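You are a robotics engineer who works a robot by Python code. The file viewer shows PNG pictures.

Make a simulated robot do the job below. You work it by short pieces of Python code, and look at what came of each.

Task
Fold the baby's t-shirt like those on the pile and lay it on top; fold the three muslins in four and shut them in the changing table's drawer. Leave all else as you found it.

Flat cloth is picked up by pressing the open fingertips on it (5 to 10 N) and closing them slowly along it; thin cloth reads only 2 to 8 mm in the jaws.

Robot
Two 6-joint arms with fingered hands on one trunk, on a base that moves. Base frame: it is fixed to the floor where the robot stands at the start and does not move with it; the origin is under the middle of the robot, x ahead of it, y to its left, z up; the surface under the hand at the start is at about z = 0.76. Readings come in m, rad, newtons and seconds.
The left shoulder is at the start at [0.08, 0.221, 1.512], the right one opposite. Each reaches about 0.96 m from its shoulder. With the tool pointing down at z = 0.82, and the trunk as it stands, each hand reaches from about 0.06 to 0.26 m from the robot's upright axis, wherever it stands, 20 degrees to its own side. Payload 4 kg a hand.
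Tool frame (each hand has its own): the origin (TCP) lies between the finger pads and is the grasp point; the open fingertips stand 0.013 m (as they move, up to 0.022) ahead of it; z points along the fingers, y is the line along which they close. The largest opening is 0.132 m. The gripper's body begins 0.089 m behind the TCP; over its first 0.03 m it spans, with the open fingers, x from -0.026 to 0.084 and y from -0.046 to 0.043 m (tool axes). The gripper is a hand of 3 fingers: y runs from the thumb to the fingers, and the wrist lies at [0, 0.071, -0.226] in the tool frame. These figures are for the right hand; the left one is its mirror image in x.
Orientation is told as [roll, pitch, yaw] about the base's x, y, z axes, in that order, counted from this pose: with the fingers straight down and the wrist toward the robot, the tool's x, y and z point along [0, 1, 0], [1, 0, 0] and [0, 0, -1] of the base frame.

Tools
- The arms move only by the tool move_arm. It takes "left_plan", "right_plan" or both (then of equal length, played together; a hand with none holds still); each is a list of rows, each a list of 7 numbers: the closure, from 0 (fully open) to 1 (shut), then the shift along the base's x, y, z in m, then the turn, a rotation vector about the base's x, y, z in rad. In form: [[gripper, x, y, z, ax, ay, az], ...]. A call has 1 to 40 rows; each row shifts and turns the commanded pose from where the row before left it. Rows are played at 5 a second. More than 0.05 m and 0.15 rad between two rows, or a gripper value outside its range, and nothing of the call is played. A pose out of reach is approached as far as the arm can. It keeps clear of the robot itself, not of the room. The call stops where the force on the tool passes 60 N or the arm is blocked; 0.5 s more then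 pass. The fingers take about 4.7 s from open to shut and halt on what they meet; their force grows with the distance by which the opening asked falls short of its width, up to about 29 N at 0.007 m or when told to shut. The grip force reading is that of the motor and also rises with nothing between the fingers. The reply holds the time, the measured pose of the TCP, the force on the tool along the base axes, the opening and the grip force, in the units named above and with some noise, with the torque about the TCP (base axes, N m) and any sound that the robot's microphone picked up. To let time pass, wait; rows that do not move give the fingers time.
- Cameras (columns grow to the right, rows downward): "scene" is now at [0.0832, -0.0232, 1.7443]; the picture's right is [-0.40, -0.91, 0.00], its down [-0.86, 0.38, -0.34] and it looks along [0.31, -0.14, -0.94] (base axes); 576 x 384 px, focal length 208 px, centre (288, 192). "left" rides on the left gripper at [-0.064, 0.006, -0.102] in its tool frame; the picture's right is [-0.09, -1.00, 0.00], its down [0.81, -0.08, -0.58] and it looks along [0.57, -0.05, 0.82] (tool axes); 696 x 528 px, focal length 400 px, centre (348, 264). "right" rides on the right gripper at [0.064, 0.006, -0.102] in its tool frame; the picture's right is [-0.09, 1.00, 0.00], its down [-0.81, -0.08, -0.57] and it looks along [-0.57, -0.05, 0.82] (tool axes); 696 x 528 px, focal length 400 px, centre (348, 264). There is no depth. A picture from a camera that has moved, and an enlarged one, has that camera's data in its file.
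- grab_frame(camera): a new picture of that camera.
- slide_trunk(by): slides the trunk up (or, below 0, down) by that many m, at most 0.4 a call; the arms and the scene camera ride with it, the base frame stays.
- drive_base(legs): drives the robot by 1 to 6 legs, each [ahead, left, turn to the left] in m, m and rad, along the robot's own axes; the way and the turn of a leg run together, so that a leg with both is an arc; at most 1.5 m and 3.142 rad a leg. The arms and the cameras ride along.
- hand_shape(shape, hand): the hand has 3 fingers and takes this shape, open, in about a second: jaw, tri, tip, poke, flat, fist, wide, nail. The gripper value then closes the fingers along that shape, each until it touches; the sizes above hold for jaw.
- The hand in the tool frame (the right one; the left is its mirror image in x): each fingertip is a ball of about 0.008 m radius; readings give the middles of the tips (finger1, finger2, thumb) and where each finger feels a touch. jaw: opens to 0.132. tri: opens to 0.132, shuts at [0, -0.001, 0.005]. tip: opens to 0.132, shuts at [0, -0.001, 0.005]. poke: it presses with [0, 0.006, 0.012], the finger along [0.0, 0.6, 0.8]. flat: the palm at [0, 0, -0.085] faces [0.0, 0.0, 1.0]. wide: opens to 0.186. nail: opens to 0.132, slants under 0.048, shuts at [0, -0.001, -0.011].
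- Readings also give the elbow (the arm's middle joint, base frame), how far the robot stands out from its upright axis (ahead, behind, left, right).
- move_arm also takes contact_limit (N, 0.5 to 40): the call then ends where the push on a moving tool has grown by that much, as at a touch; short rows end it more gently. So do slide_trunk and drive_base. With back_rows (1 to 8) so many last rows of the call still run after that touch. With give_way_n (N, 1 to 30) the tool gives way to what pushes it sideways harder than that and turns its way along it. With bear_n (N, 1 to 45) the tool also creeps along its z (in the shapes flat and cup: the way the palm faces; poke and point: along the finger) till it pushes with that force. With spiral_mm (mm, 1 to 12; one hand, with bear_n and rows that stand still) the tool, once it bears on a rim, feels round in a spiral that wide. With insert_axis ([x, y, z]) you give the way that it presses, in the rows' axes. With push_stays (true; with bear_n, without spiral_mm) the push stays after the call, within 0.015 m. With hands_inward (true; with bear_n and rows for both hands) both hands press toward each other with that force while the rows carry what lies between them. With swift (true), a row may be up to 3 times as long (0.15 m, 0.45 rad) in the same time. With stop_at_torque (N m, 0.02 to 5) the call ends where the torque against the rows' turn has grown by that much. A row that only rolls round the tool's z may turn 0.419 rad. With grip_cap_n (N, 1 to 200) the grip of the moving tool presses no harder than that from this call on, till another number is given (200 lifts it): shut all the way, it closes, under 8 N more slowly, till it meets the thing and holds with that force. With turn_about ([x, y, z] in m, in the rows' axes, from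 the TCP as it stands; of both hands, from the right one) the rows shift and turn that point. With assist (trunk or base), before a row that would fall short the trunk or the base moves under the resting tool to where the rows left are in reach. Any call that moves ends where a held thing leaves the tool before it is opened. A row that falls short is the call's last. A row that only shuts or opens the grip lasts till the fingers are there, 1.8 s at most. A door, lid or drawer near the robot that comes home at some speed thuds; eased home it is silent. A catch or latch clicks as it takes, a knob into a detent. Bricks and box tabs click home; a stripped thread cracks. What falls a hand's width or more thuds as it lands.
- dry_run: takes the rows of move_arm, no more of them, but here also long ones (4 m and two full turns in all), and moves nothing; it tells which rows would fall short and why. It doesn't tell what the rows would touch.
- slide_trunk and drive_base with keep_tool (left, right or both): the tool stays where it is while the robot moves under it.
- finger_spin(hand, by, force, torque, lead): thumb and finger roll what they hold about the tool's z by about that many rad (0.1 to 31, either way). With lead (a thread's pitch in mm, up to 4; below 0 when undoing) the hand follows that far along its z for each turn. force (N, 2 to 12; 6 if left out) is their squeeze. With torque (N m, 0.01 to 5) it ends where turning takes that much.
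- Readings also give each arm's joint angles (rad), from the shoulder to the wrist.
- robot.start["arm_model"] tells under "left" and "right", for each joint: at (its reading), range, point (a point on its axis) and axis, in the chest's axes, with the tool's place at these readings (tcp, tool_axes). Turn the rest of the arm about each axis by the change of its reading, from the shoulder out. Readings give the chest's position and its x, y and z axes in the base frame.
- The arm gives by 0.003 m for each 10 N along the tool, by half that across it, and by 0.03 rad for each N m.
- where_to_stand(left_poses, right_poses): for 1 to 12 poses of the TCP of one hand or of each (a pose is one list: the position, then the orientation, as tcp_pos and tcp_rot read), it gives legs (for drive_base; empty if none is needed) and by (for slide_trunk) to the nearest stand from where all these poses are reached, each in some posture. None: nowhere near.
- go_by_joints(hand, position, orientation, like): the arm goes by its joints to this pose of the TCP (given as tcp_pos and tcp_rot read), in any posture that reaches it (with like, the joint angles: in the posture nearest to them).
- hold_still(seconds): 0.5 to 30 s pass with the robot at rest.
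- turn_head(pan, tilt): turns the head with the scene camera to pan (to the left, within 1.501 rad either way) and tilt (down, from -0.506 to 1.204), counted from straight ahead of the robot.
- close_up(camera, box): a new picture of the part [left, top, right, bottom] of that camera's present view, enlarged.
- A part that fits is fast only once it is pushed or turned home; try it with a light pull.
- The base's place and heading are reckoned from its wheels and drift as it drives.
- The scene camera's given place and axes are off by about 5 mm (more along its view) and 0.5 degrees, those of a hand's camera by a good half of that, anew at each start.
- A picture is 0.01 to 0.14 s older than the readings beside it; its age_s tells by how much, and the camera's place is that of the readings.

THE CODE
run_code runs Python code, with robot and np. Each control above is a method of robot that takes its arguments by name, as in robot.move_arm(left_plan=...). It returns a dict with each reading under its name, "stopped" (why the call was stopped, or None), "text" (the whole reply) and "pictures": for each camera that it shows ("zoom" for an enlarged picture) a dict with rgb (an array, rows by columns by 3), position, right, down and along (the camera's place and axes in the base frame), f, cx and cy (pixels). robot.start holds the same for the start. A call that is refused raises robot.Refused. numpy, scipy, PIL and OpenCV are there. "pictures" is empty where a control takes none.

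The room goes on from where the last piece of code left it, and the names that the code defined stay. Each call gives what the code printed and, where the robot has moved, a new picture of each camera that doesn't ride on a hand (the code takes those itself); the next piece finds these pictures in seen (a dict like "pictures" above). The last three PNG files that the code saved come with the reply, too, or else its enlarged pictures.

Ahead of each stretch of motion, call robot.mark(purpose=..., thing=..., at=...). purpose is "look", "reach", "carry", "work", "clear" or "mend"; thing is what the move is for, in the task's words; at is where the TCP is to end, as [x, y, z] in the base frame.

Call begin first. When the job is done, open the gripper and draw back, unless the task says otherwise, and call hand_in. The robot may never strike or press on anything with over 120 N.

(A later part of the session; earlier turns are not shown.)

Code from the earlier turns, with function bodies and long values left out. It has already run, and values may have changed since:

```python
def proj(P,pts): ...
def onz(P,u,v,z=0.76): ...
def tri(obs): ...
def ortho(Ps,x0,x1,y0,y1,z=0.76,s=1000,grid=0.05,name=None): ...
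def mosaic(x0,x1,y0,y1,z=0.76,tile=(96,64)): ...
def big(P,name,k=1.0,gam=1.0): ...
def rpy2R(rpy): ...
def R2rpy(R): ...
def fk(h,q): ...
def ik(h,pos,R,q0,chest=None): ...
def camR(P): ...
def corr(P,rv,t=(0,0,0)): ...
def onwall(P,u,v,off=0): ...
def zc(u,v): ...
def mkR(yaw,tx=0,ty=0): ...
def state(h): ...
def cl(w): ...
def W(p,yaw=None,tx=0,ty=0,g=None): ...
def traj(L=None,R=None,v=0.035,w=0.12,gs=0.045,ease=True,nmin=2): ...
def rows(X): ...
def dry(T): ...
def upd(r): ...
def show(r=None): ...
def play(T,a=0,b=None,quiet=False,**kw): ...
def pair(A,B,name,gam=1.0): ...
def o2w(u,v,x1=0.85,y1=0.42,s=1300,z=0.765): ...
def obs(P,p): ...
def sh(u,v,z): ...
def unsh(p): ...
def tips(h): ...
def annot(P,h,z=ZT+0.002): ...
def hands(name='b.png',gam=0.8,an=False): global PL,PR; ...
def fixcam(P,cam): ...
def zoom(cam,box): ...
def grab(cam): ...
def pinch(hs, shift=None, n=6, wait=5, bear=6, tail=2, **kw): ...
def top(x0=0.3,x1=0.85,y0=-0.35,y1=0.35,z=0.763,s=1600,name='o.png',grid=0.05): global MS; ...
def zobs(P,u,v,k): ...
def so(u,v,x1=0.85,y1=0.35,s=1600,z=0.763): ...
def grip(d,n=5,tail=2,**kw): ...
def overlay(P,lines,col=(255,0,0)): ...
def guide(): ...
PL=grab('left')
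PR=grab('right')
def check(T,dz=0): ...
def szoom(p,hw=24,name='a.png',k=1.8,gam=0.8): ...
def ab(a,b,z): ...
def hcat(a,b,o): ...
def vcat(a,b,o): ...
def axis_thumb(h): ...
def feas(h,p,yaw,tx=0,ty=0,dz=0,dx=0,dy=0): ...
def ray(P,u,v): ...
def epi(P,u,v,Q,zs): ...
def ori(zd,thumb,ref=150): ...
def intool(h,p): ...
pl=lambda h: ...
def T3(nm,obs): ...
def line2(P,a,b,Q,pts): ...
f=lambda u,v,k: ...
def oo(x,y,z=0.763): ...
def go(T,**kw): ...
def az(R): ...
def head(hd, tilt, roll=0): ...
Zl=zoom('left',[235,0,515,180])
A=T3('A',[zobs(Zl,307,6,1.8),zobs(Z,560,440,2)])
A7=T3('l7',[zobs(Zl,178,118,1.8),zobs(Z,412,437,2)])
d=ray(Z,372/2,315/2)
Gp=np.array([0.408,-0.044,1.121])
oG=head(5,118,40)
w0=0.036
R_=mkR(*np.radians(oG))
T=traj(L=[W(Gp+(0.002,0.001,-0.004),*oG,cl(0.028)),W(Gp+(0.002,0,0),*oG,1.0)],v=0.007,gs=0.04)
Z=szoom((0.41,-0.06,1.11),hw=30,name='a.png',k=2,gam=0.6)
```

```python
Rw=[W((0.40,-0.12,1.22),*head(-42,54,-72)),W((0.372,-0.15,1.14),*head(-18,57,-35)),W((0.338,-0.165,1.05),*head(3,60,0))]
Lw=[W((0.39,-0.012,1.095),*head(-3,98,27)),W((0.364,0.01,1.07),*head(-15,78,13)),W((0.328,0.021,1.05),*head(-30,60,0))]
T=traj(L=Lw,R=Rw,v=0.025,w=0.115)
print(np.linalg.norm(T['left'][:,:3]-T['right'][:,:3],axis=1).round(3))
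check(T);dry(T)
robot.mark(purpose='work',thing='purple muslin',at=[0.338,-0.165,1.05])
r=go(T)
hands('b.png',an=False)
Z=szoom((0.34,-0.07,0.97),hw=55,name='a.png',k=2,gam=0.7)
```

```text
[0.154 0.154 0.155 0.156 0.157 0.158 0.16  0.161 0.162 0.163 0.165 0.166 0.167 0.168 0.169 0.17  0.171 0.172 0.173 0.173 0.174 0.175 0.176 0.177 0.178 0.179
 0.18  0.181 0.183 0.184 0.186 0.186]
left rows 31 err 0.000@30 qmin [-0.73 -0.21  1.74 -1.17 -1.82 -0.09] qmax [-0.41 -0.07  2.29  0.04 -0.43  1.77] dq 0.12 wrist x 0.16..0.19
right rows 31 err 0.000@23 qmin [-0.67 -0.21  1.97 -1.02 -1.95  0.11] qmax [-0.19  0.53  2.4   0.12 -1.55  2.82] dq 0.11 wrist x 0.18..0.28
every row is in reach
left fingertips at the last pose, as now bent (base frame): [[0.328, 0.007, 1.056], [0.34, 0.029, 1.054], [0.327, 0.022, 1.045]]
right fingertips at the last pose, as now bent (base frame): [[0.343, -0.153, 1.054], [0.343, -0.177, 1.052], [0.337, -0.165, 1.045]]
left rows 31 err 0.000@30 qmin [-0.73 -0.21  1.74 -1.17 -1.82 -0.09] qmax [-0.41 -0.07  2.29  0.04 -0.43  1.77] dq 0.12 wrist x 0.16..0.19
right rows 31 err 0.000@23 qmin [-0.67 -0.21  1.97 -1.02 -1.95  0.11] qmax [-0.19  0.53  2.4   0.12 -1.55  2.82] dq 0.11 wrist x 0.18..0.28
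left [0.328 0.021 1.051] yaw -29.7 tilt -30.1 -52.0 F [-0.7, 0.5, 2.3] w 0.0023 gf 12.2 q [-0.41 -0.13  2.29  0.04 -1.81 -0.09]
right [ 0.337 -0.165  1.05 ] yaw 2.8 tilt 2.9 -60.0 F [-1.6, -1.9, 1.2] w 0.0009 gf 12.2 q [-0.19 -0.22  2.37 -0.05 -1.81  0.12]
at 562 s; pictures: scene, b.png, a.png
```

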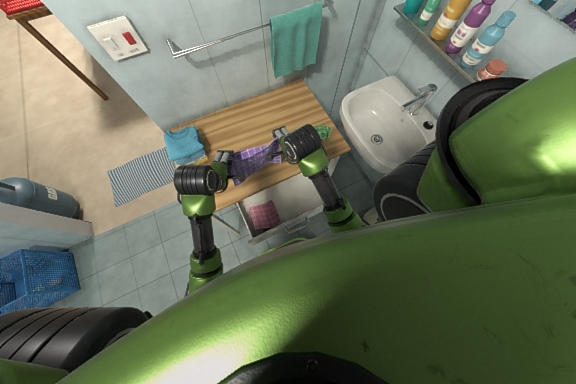

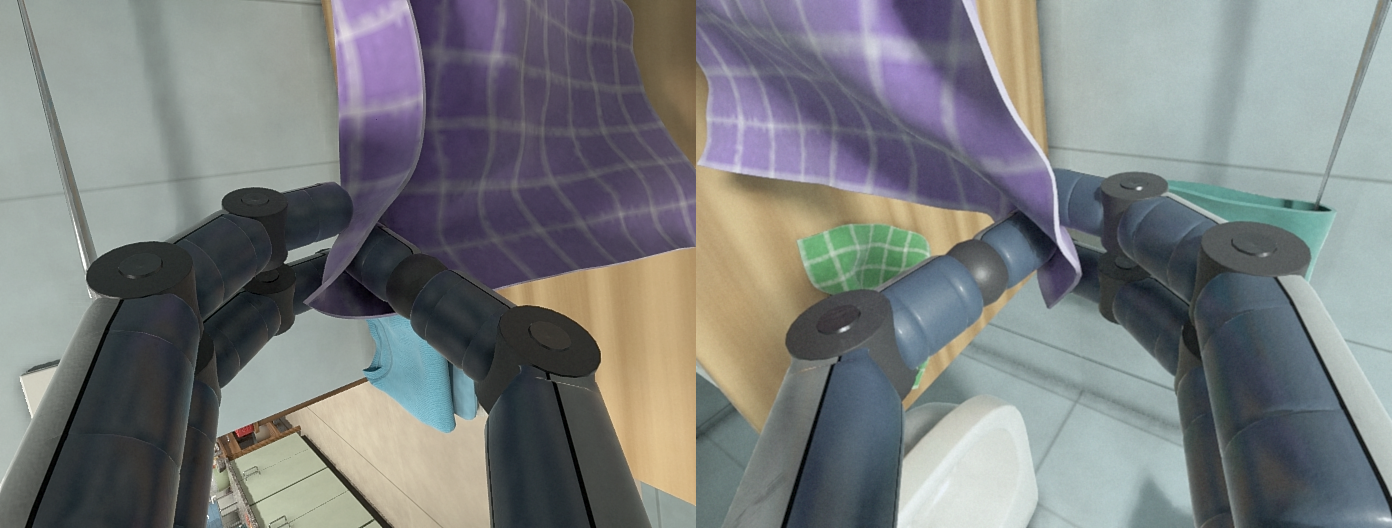

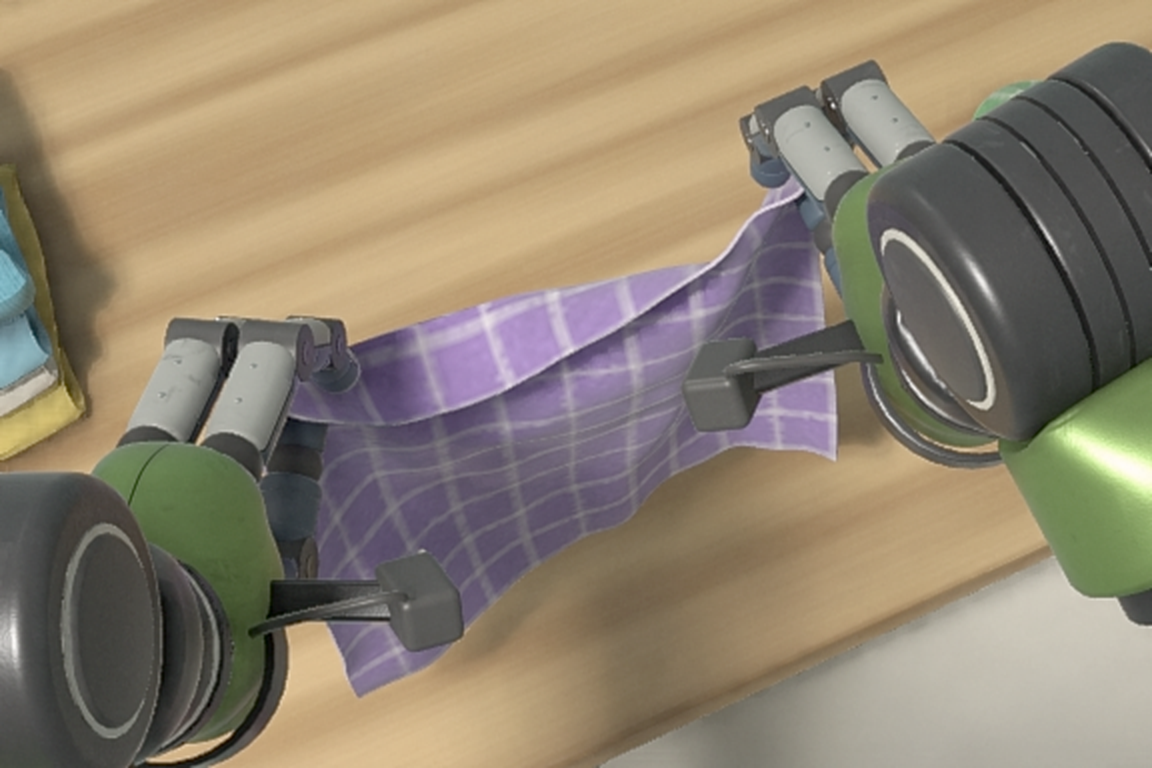

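```python
Dp=T3('D',[zobs(Z,836,460,2),(PR,4,166)])
for zz in (0.82,0.83,0.84,0.85):print(zz,onz(Z,360/2,695/2,zz).round(3),onz(Z,630/2,520/2,zz).round(3),onz(Z,740/2,447/2,zz).round(3))
Bm=T3('hem mid',[zobs(Z,630,520,2),(PL,632,35)])
```

```text
D [ 0.319 -0.159  0.88 ] [0.002 0.002]
0.82 [0.328 0.056 0.82 ] [ 0.359 -0.078  0.82 ] [ 0.373 -0.135  0.82 ]
0.83 [0.323 0.056 0.83 ] [ 0.354 -0.077  0.83 ] [ 0.367 -0.134  0.83 ]
0.84 [0.319 0.055 0.84 ] [ 0.349 -0.076  0.84 ] [ 0.362 -0.132  0.84 ]
0.85 [0.314 0.054 0.85 ] [ 0.343 -0.076  0.85 ] [ 0.357 -0.131  0.85 ]
hem mid [ 0.395 -0.082  0.75 ] [0. 0.]
at 562 s; pictures: none, as the robot has not moved
```

```python
def both(xs,yc,sp,hdL=-30,hdR=3):
    L=[];R=[]
    for x,z,tilt in xs:
        c=np.array([x,yc+0.0524*(x-0.333)]);e=np.array([-0.0524,0.9986])*sp/2
        L.append(W((*(c+e),z),*head(hdL,tilt,0)));R.append(W((*(c-e),z),*head(hdR,tilt,0)))
    return L,R
L,R=both([(0.340,1.012,59),(0.364,0.977,57),(0.402,0.942,54),(0.452,0.897,50),(0.497,0.859,47)],-0.072,0.196)
T=traj(L=L,R=R,v=0.018,w=0.1)
check(T);dry(T)
robot.mark(purpose='work',thing='purple muslin',at=[0.502,-0.161,0.859])
r=go(T)
hands('b.png',an=False)
top(0.25,0.62,-0.28,0.15,z=0.763,s=2400,name='o.png')
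```

```text
left rows 17 err 0.000@15 qmin [-0.41 -0.15  1.29  0.03 -1.81 -0.26] qmax [-0.26  0.3   2.29  0.05 -1.48 -0.09] dq 0.09 wrist x 0.19..0.39
right rows 17 err 0.000@15 qmin [-0.19 -0.23  1.37 -0.05 -1.81  0.06] qmax [-0.12  0.25  2.36 -0.01 -1.49  0.12] dq 0.08 wrist x 0.18..0.39
every row is in reach
left fingertips at the last pose, as now bent (base frame): [[0.493, 0.02, 0.862], [0.504, 0.042, 0.86], [0.49, 0.036, 0.853]]
right fingertips at the last pose, as now bent (base frame): [[0.508, -0.149, 0.861], [0.509, -0.173, 0.86], [0.5, -0.161, 0.854]]
left rows 17 err 0.000@15 qmin [-0.41 -0.15  1.29  0.03 -1.81 -0.26] qmax [-0.26  0.3   2.29  0.05 -1.48 -0.09] dq 0.09 wrist x 0.19..0.39
right rows 17 err 0.000@15 qmin [-0.19 -0.23  1.37 -0.05 -1.81  0.06] qmax [-0.12  0.25  2.36 -0.01 -1.49  0.12] dq 0.08 wrist x 0.18..0.39
left [0.492 0.034 0.859] yaw -30.4 tilt -23.7 -40.5 F [-0.5, 0.2, 2.2] w 0.0023 gf 12.0 q [-0.26  0.29  1.31  0.03 -1.48 -0.27]
right [ 0.502 -0.162  0.859] yaw 3.0 tilt 2.4 -47.0 F [-1.7, -1.5, 1.0] w 0.0009 gf 11.5 q [-0.12  0.24  1.38 -0.01 -1.49  0.06]
at 567 s; pictures: scene, b.png, o.png
```

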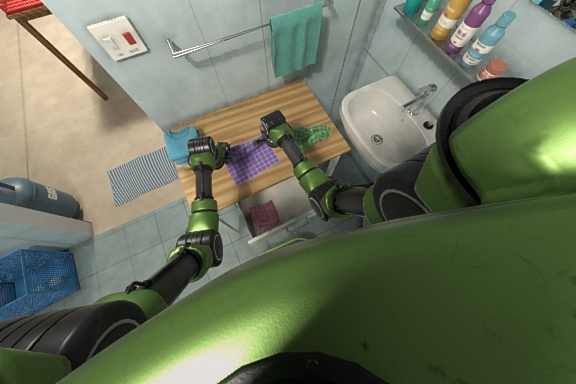

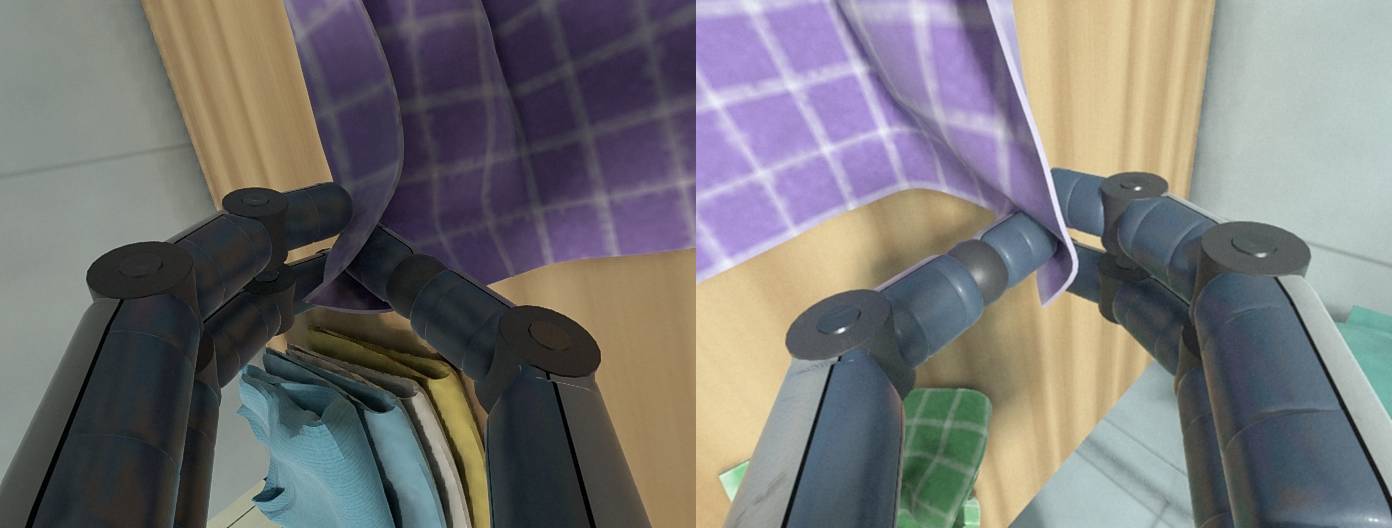

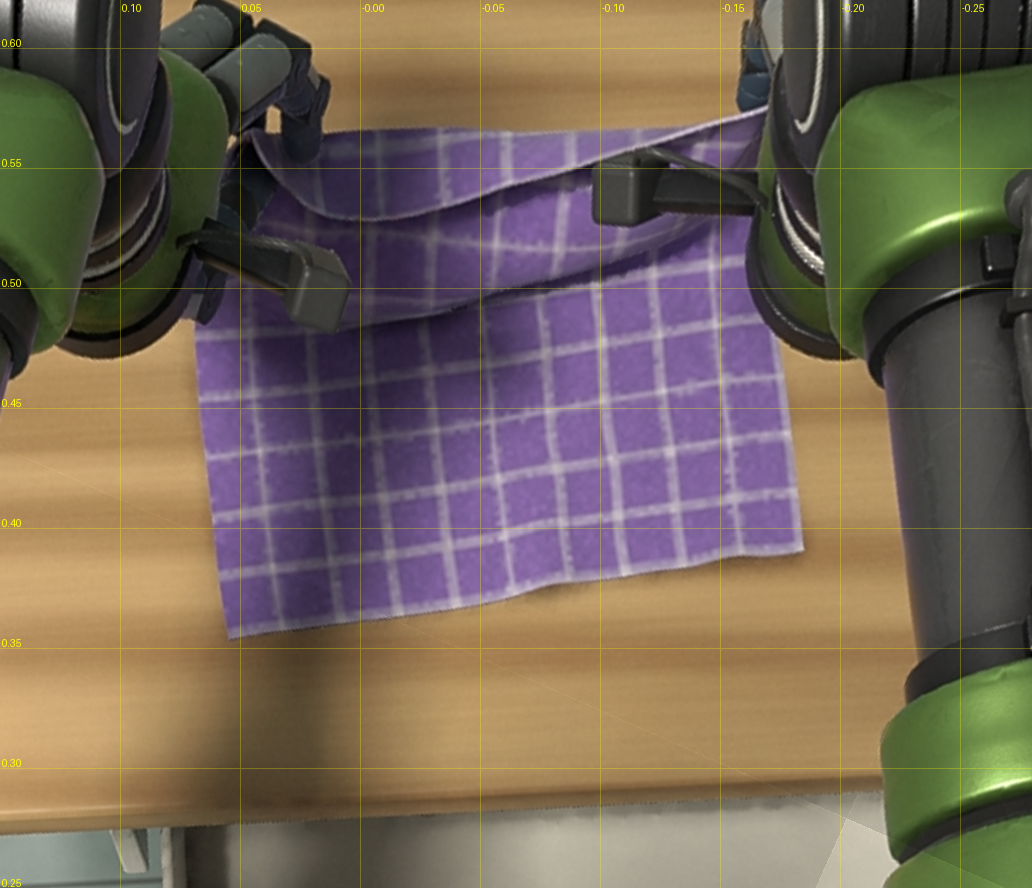

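```python
L0=state('left')[:3];R0=state('right')[:3];L1=np.array([0.378,0.032]);R1=np.array([0.396,-0.165])
L=[];R=[]
for f,z,tilt in ((0.3,0.862,49),(0.63,0.842,52),(0.87,0.813,54),(1.0,0.790,55)):
    L.append(W((*(L0[:2]+f*(L1-L0[:2])),z),*head(-30+6*f,tilt,0)));R.append(W((*(R0[:2]+f*(R1-R0[:2])),z),*head(3+5*f,tilt,0)))
T=traj(L=L,R=R,v=0.015,w=0.1)
robot.mark(purpose='work',thing='purple muslin',at=[0.396,-0.165,0.79])
r=go(T)
hands('b.png',an=False);print(tips('left'),tips('right'))
top(0.25,0.62,-0.28,0.15,z=0.765,s=2400,name='o.png')
```

```text
left rows 12 err 0.000@0 qmin [-0.37 -0.05  1.3   0.01 -1.49 -0.27] qmax [-0.26  0.3   1.53  0.03 -1.16 -0.05] dq 0.06 wrist x 0.25..0.39
right rows 12 err 0.000@1 qmin [-0.12 -0.09  1.37 -0.01 -1.5  -0.03] qmax [-0.11  0.24  1.58  0.01 -1.16  0.06] dq 0.05 wrist x 0.25..0.39
left [0.378 0.033 0.79 ] yaw -24.1 tilt -22.3 -50.0 F [-0.2, 0.2, 2.4] w 0.0023 gf 11.6 q [-0.37 -0.05  1.48  0.01 -1.17 -0.05]
right [ 0.395 -0.165  0.79 ] yaw 8.4 tilt 8.0 -54.2 F [-1.9, -2.1, 1.0] w 0.0009 gf 12.3 q [-0.11 -0.09  1.52  0.01 -1.17 -0.04]
[[0.379 0.018 0.794]
 [0.388 0.041 0.793]
 [0.377 0.034 0.784]] [[ 0.4   -0.152  0.793]
 [ 0.403 -0.175  0.793]
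 [ 0.394 -0.165  0.784]]
at 570 s; pictures: scene, b.png, o.png
```

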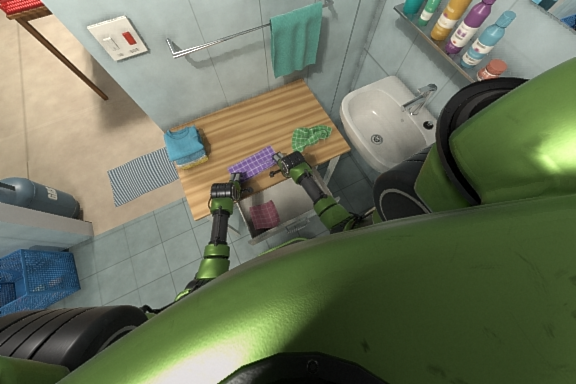

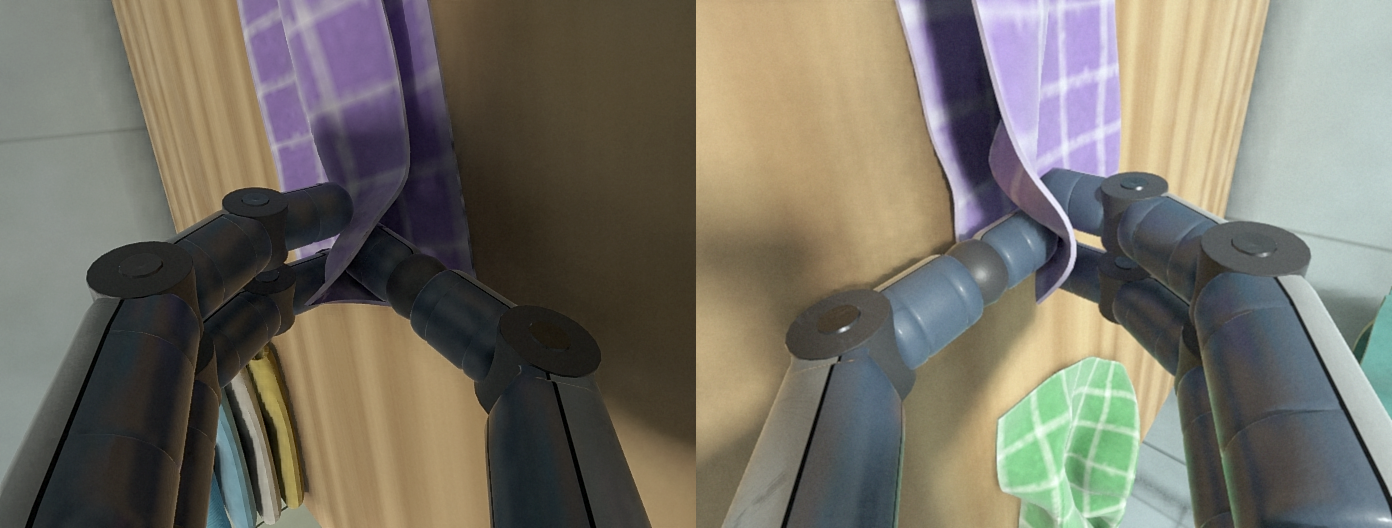

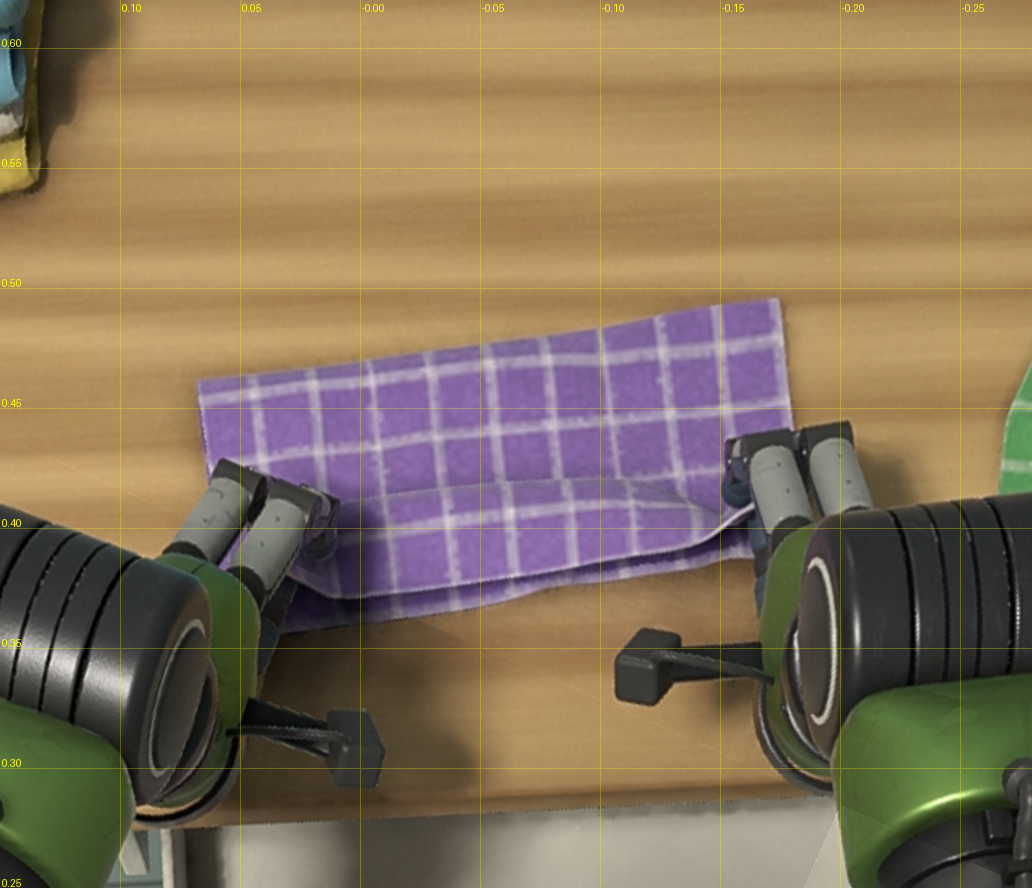

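```python
sL=state('left');sR=state('right')
oLr=head(-24,55,0);oRr=head(8,55,0)
dL=np.array([-0.95,0.31,0]);dR=np.array([-0.98,-0.2,0])
L=[W(sL[:3]+[0,0,0.003],*oLr,cl(0.016)),W(sL[:3]+dL*0.018+[0,0,0.002],*oLr,cl(0.018)),W(sL[:3]+dL*0.045+[0,0,0.004],*oLr,cl(0.02))]
R=[W(sR[:3]+[0,0,0.003],*oRr,cl(0.016)),W(sR[:3]+dR*0.018+[0,0,0.002],*oRr,cl(0.018)),W(sR[:3]+dR*0.045+[0,0,0.004],*oRr,cl(0.02))]
T=traj(L=L,R=R,v=0.009,gs=0.03)
robot.mark(purpose='clear',thing='purple muslin',at=(sR[:3]+dR*0.045).tolist())
r=go(T)
hands('b.png',an=False)
top(0.25,0.62,-0.28,0.15,z=0.765,s=2400,name='o.png')
for p,yw in (((0.425,-0.056,0.776),98.6),((0.40,-0.09,0.776),50),((0.378,-0.12,0.776),3),((0.378,-0.12,0.80),3)):print(p,yw,feas('right',p,yw))
```

```text
left rows 12 err 0.000@12 qmin [-0.38 -0.17  1.47  0.01 -1.17 -0.05] qmax [-0.37 -0.05  1.61  0.01 -1.17 -0.04] dq 0.02 wrist x 0.20..0.25
right rows 12 err 0.000@12 qmin [-0.11 -0.21  1.51  0.01 -1.17 -0.05] qmax [-0.1  -0.09  1.64  0.01 -1.17 -0.03] dq 0.02 wrist x 0.21..0.25
left [0.336 0.047 0.795] yaw -23.7 tilt -22.1 -50.6 F [0.1, -0.1, 2.0] w 0.0186 gf 0.1 q [-0.38 -0.18  1.61  0.01 -1.17 -0.03]
right [ 0.351 -0.173  0.795] yaw 7.9 tilt 7.4 -54.7 F [-1.3, -2.0, 0.5] w 0.0194 gf 0.0 q [-0.1  -0.21  1.64  0.01 -1.16 -0.04]
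(0.425, -0.056, 0.776) 98.6 (np.float64(8.582808300013801e-13), array([-0.45,  0.6 ,  0.63, -0.67, -1.49, -1.13]))
(0.4, -0.09, 0.776) 50 (np.float64(5.962474630893363e-09), array([-0.34,  0.66,  0.51, -0.34, -1.78, -0.5 ]))
(0.378, -0.12, 0.776) 3 (np.float64(3.540702972820402e-10), array([-0.2 ,  0.55,  0.71,  0.1 , -1.95,  0.15]))
(0.378, -0.12, 0.8) 3 (np.float64(0.009445752630625978), array([-0.2 ,  0.55,  0.77,  0.1 , -2.01,  0.16]))
at 572 s; pictures: scene, b.png, o.png
```

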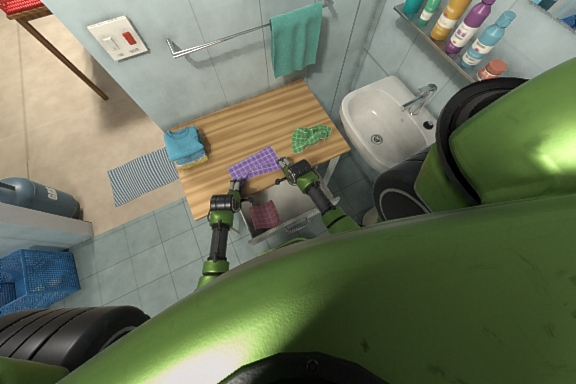

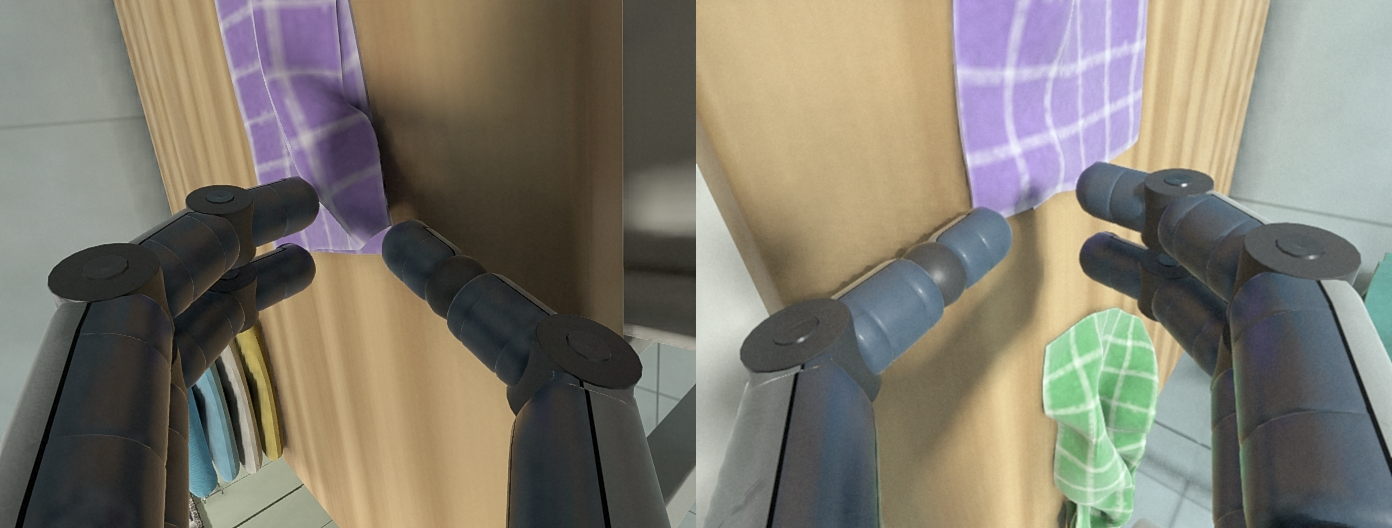

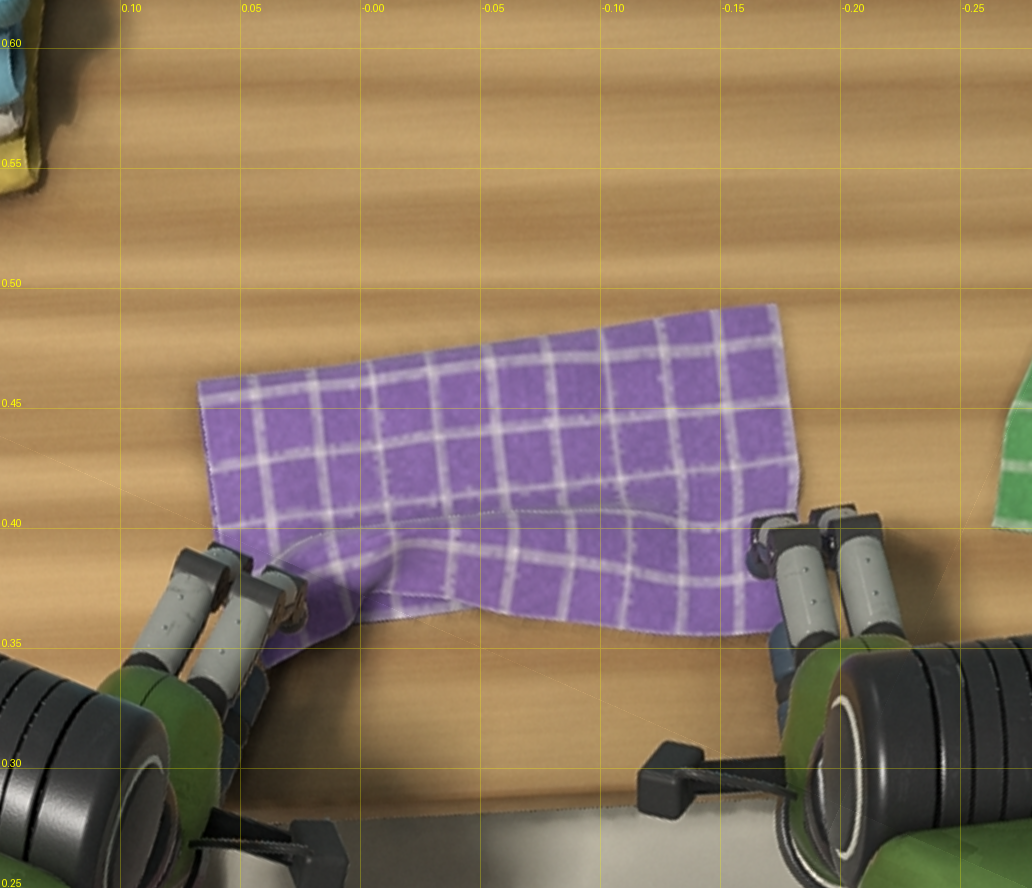

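```python
Z=szoom((0.40,-0.06,0.77),hw=30,name='a.png',k=2,gam=0.7)
Zl=zoom('left',[180,0,480,290]);big(Zl,'c.png',1.5,0.7)
Zr=zoom('right',[200,0,500,260]);big(Zr,'d.png',1.5,0.7)
print(tips('left'),tips('right'))
```

```text
[[0.344 0.03  0.807]
 [0.354 0.053 0.806]
 [0.329 0.049 0.777]] [[ 0.364 -0.16   0.807]
 [ 0.367 -0.182  0.806]
 [ 0.343 -0.174  0.777]]
at 572 s; pictures: a.png, c.png, d.png
```

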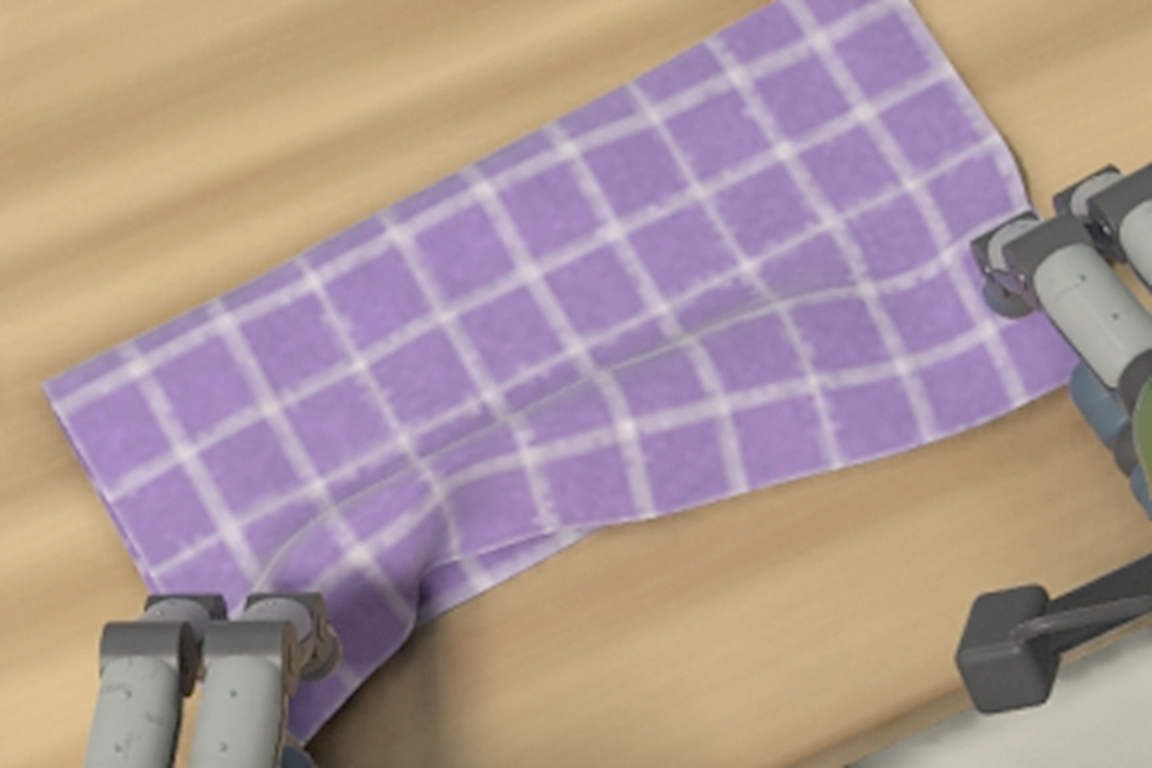

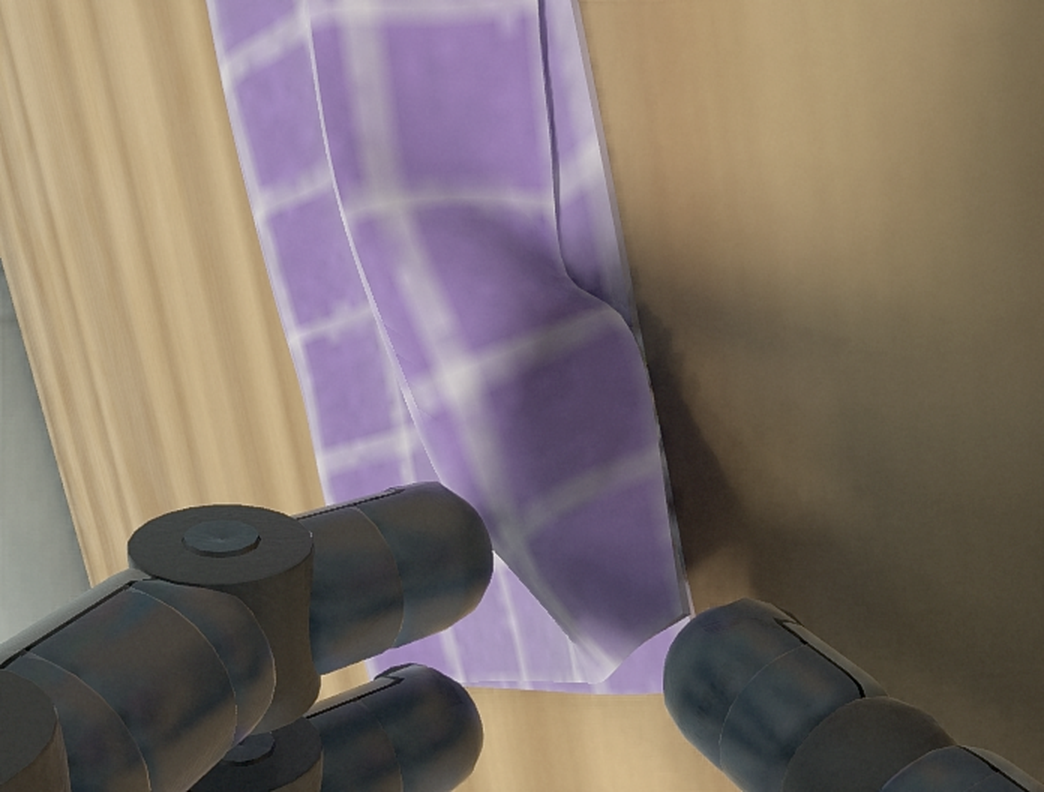

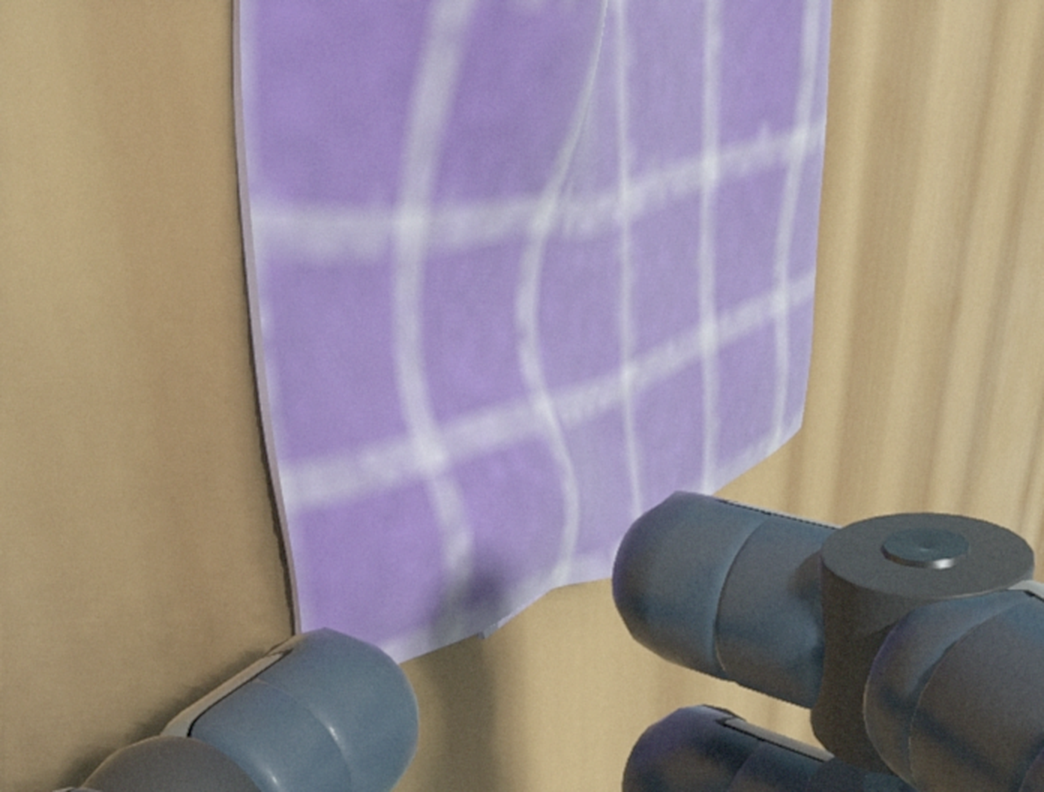

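```python
h2=T3('hem2',[zobs(Zl,622,312,1.5),zobs(Z,415,618,2)])
h1=T3('hem1',[zobs(Zl,662,452,1.5),zobs(Z,350,700,2)])
c2=T3('cross2',[zobs(Zl,458,378,1.5),zobs(Z,360,553,2)])
c3=T3('cross3',[zobs(Zl,398,200,1.5),zobs(Z,440,490,2)])
for zz in (0.765,0.77,0.775,0.78,0.785):print(zz,'tip',onz(Zl,690/1.5,615/1.5,zz).round(3),'cross1',onz(Zl,522/1.5,522/1.5,zz+0.008).round(3))
print(Zl['position'])
```

```text
hem2 [0.363 0.004 0.763] [0.001 0.001]
hem1 [0.343 0.024 0.776] [0.001 0.001]
cross2 [0.375 0.009 0.783] [0.001 0.001]
cross3 [ 0.383 -0.015  0.783] [0.001 0.001]
0.765 tip [0.354 0.046 0.765] cross1 [0.381 0.031 0.773]
0.77 tip [0.348 0.044 0.77 ] cross1 [0.373 0.031 0.778]
0.775 tip [0.342 0.043 0.775] cross1 [0.365 0.03  0.783]
0.78 tip [0.336 0.041 0.78 ] cross1 [0.356 0.029 0.788]
0.785 tip [0.33  0.039 0.785] cross1 [0.348 0.028 0.793]
[0.239 0.017 0.859]
at 572 s; pictures: none, as the robot has not moved
```

```python
oL2=head(-24,43,0)
T=traj(L=[W((0.340,0.043,0.7895),*oL2,cl(0.03)),W((0.365,0.030,0.789),*oL2,cl(0.03))],v=0.008,w=0.07)
robot.mark(purpose='mend',thing='purple muslin',at=[0.355,0.033,0.786])
r=go(T,contact_limit=5)
hands('b.png',an=False);print(tips('left'))
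```

```text
left rows 9 err 0.000@2 qmin [-0.39 -0.17  1.47  0.   -1.45 -0.03] qmax [-0.38  0.02  1.6   0.01 -1.17 -0.02] dq 0.09 wrist x 0.20..0.27
left [0.364 0.03  0.789] yaw -24.1 tilt -17.5 -39.4 F [-0.3, 0.2, 1.6] w 0.029 gf 0.0 q [-0.39  0.01  1.48  0.   -1.44 -0.02]
right [ 0.351 -0.174  0.794] yaw 7.9 tilt 7.4 -54.7 F [-1.4, -1.9, 0.6] w 0.0194 gf 0.2 q [-0.1  -0.21  1.64  0.01 -1.16 -0.04]
[[0.378 0.011 0.8  ]
 [0.388 0.033 0.801]
 [0.351 0.036 0.77 ]]
at 575 s; pictures: scene, b.png
```

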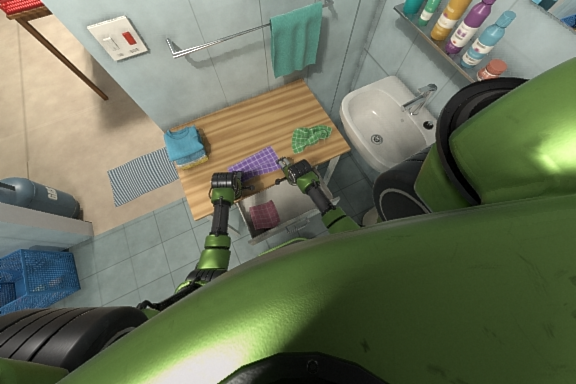

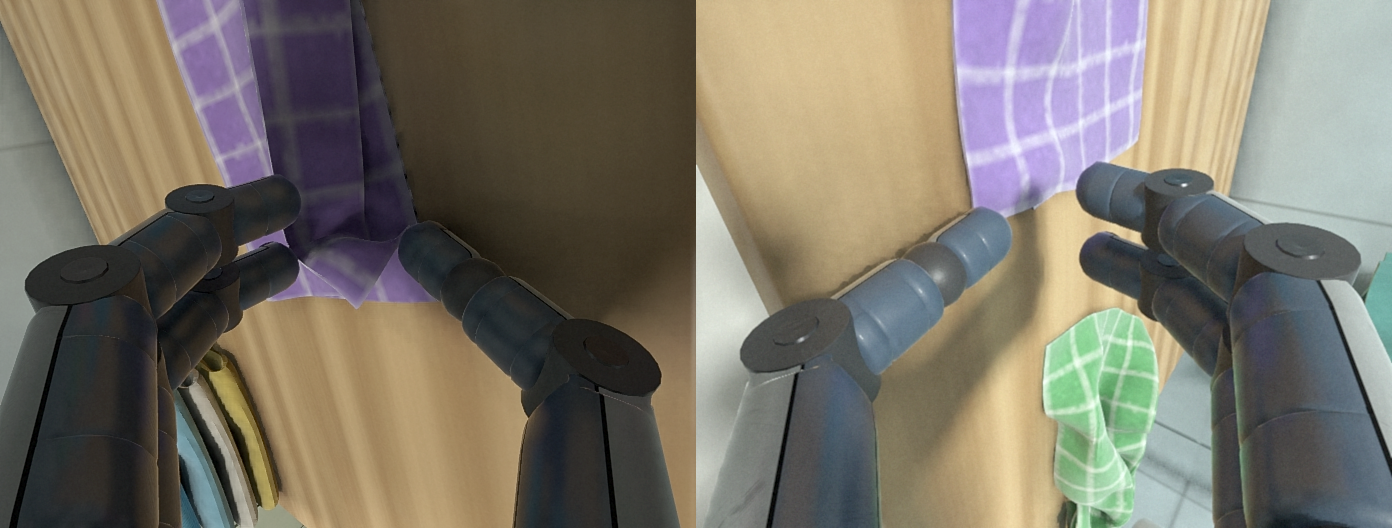

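```python
Zl=zoom('left',[240,150,480,330]);big(Zl,'c.png',1.7,0.5)
Z=szoom((0.39,0.0,0.78),hw=18,name='a.png',k=2,gam=0.6)
```

```text
at 575 s; pictures: c.png, a.png
```

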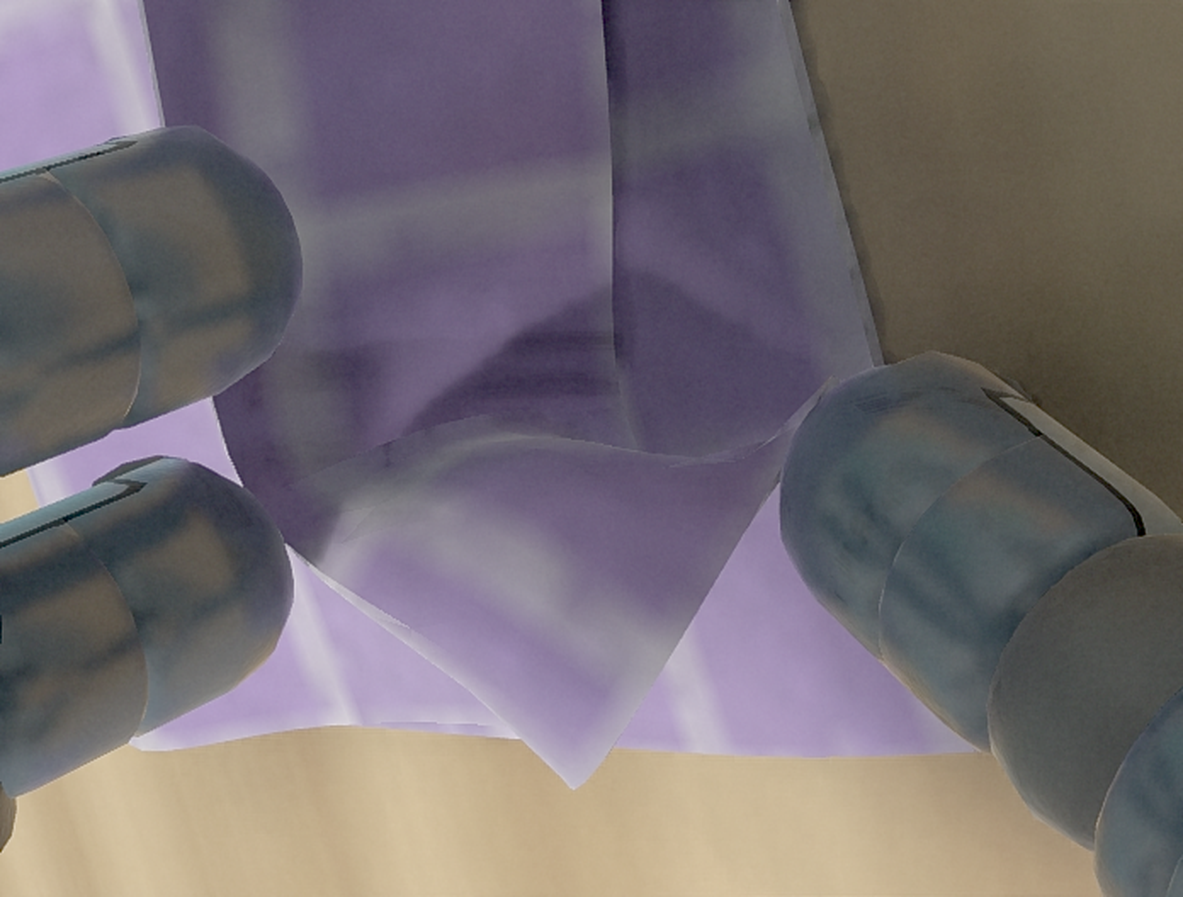

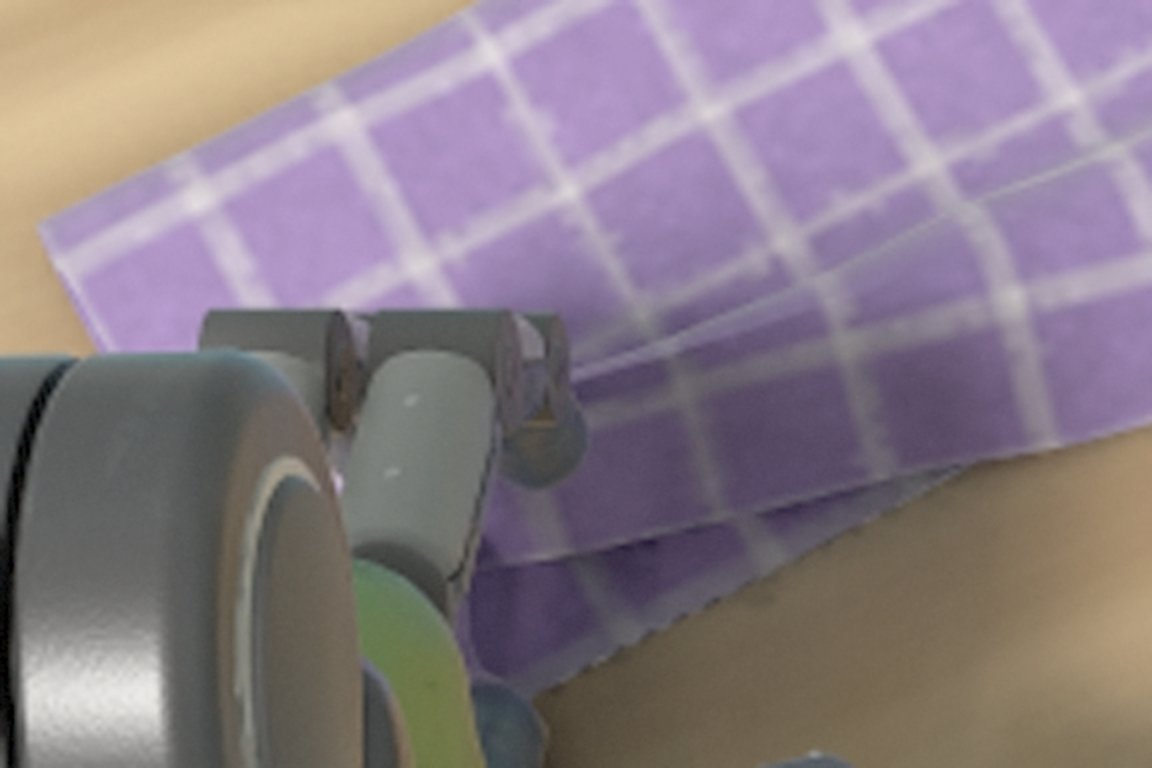

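```python
T=traj(L=[W((0.366,0.031,0.800),*oL2,cl(0.029)),W((0.376,0.031,0.802),*oL2,cl(0.027))],v=0.005,w=0.07)
r=go(T)
Zl=zoom('left',[240,150,480,330]);big(Zl,'c.png',1.7,0.5);print(tips('left'))
```

```text
left rows 7 err 0.000@2 qmin [-0.39  0.02  1.47 -0.   -1.47 -0.04] qmax [-0.38  0.04  1.51  0.   -1.44 -0.02] dq 0.01 wrist x 0.27..0.28
left [0.376 0.031 0.802] yaw -24.1 tilt -17.5 -39.4 F [-0.3, 0.3, 1.5] w 0.0264 gf 0.1 q [-0.38  0.04  1.49  0.   -1.47 -0.04]
right [ 0.351 -0.174  0.794] yaw 7.9 tilt 7.4 -54.7 F [-1.4, -2.0, 0.6] w 0.0194 gf 0.0 q [-0.1  -0.21  1.64  0.01 -1.16 -0.04]
[[0.388 0.012 0.814]
 [0.399 0.033 0.814]
 [0.363 0.037 0.783]]
at 577 s; pictures: scene, c.png
```

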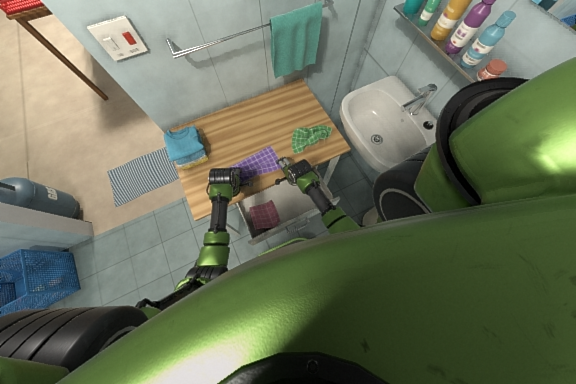

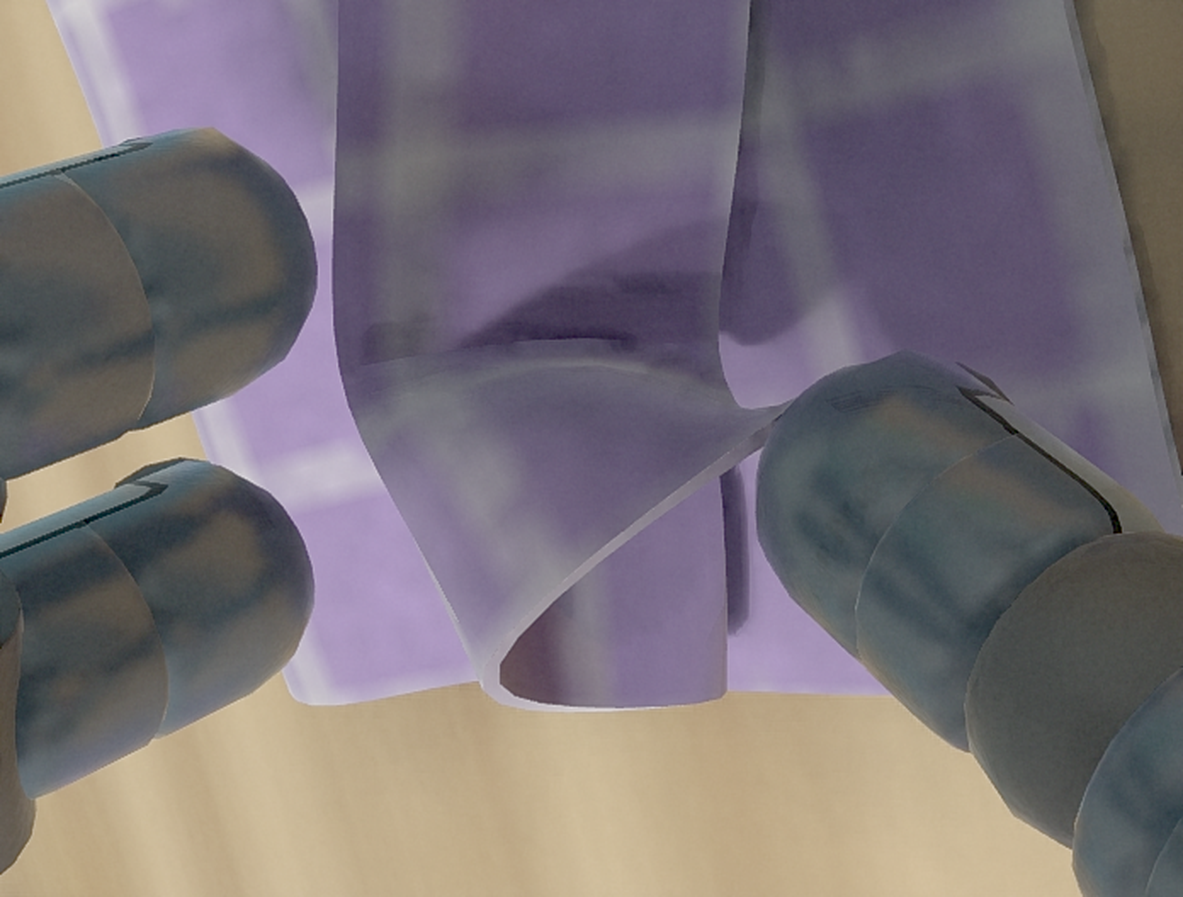

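```python
T=traj(L=[W((0.374,0.040,0.800),*oL2,cl(0.027)),W((0.374,0.043,0.791),*oL2,cl(0.027))],v=0.005,w=0.07)
r=go(T)
Zl=zoom('left',[240,120,480,300]);big(Zl,'c.png',1.7,0.5);print(tips('left'))
```

```text
left rows 6 err 0.000@4 qmin [-0.38  0.03  1.47  0.   -1.47 -0.06] qmax [-0.35  0.04  1.49  0.   -1.44 -0.04] dq 0.01 wrist x 0.28..0.28
left [0.374 0.042 0.791] yaw -24.1 tilt -17.5 -39.4 F [-0.2, 0.0, 1.6] w 0.0264 gf 0.2 q [-0.35  0.02  1.47  0.   -1.44 -0.06]
right [ 0.351 -0.173  0.794] yaw 7.9 tilt 7.4 -54.7 F [-1.5, -1.9, 0.8] w 0.0194 gf 0.1 q [-0.1  -0.21  1.64  0.01 -1.16 -0.04]
[[0.387 0.023 0.803]
 [0.398 0.045 0.804]
 [0.362 0.048 0.772]]
at 578 s; pictures: scene, c.png
```

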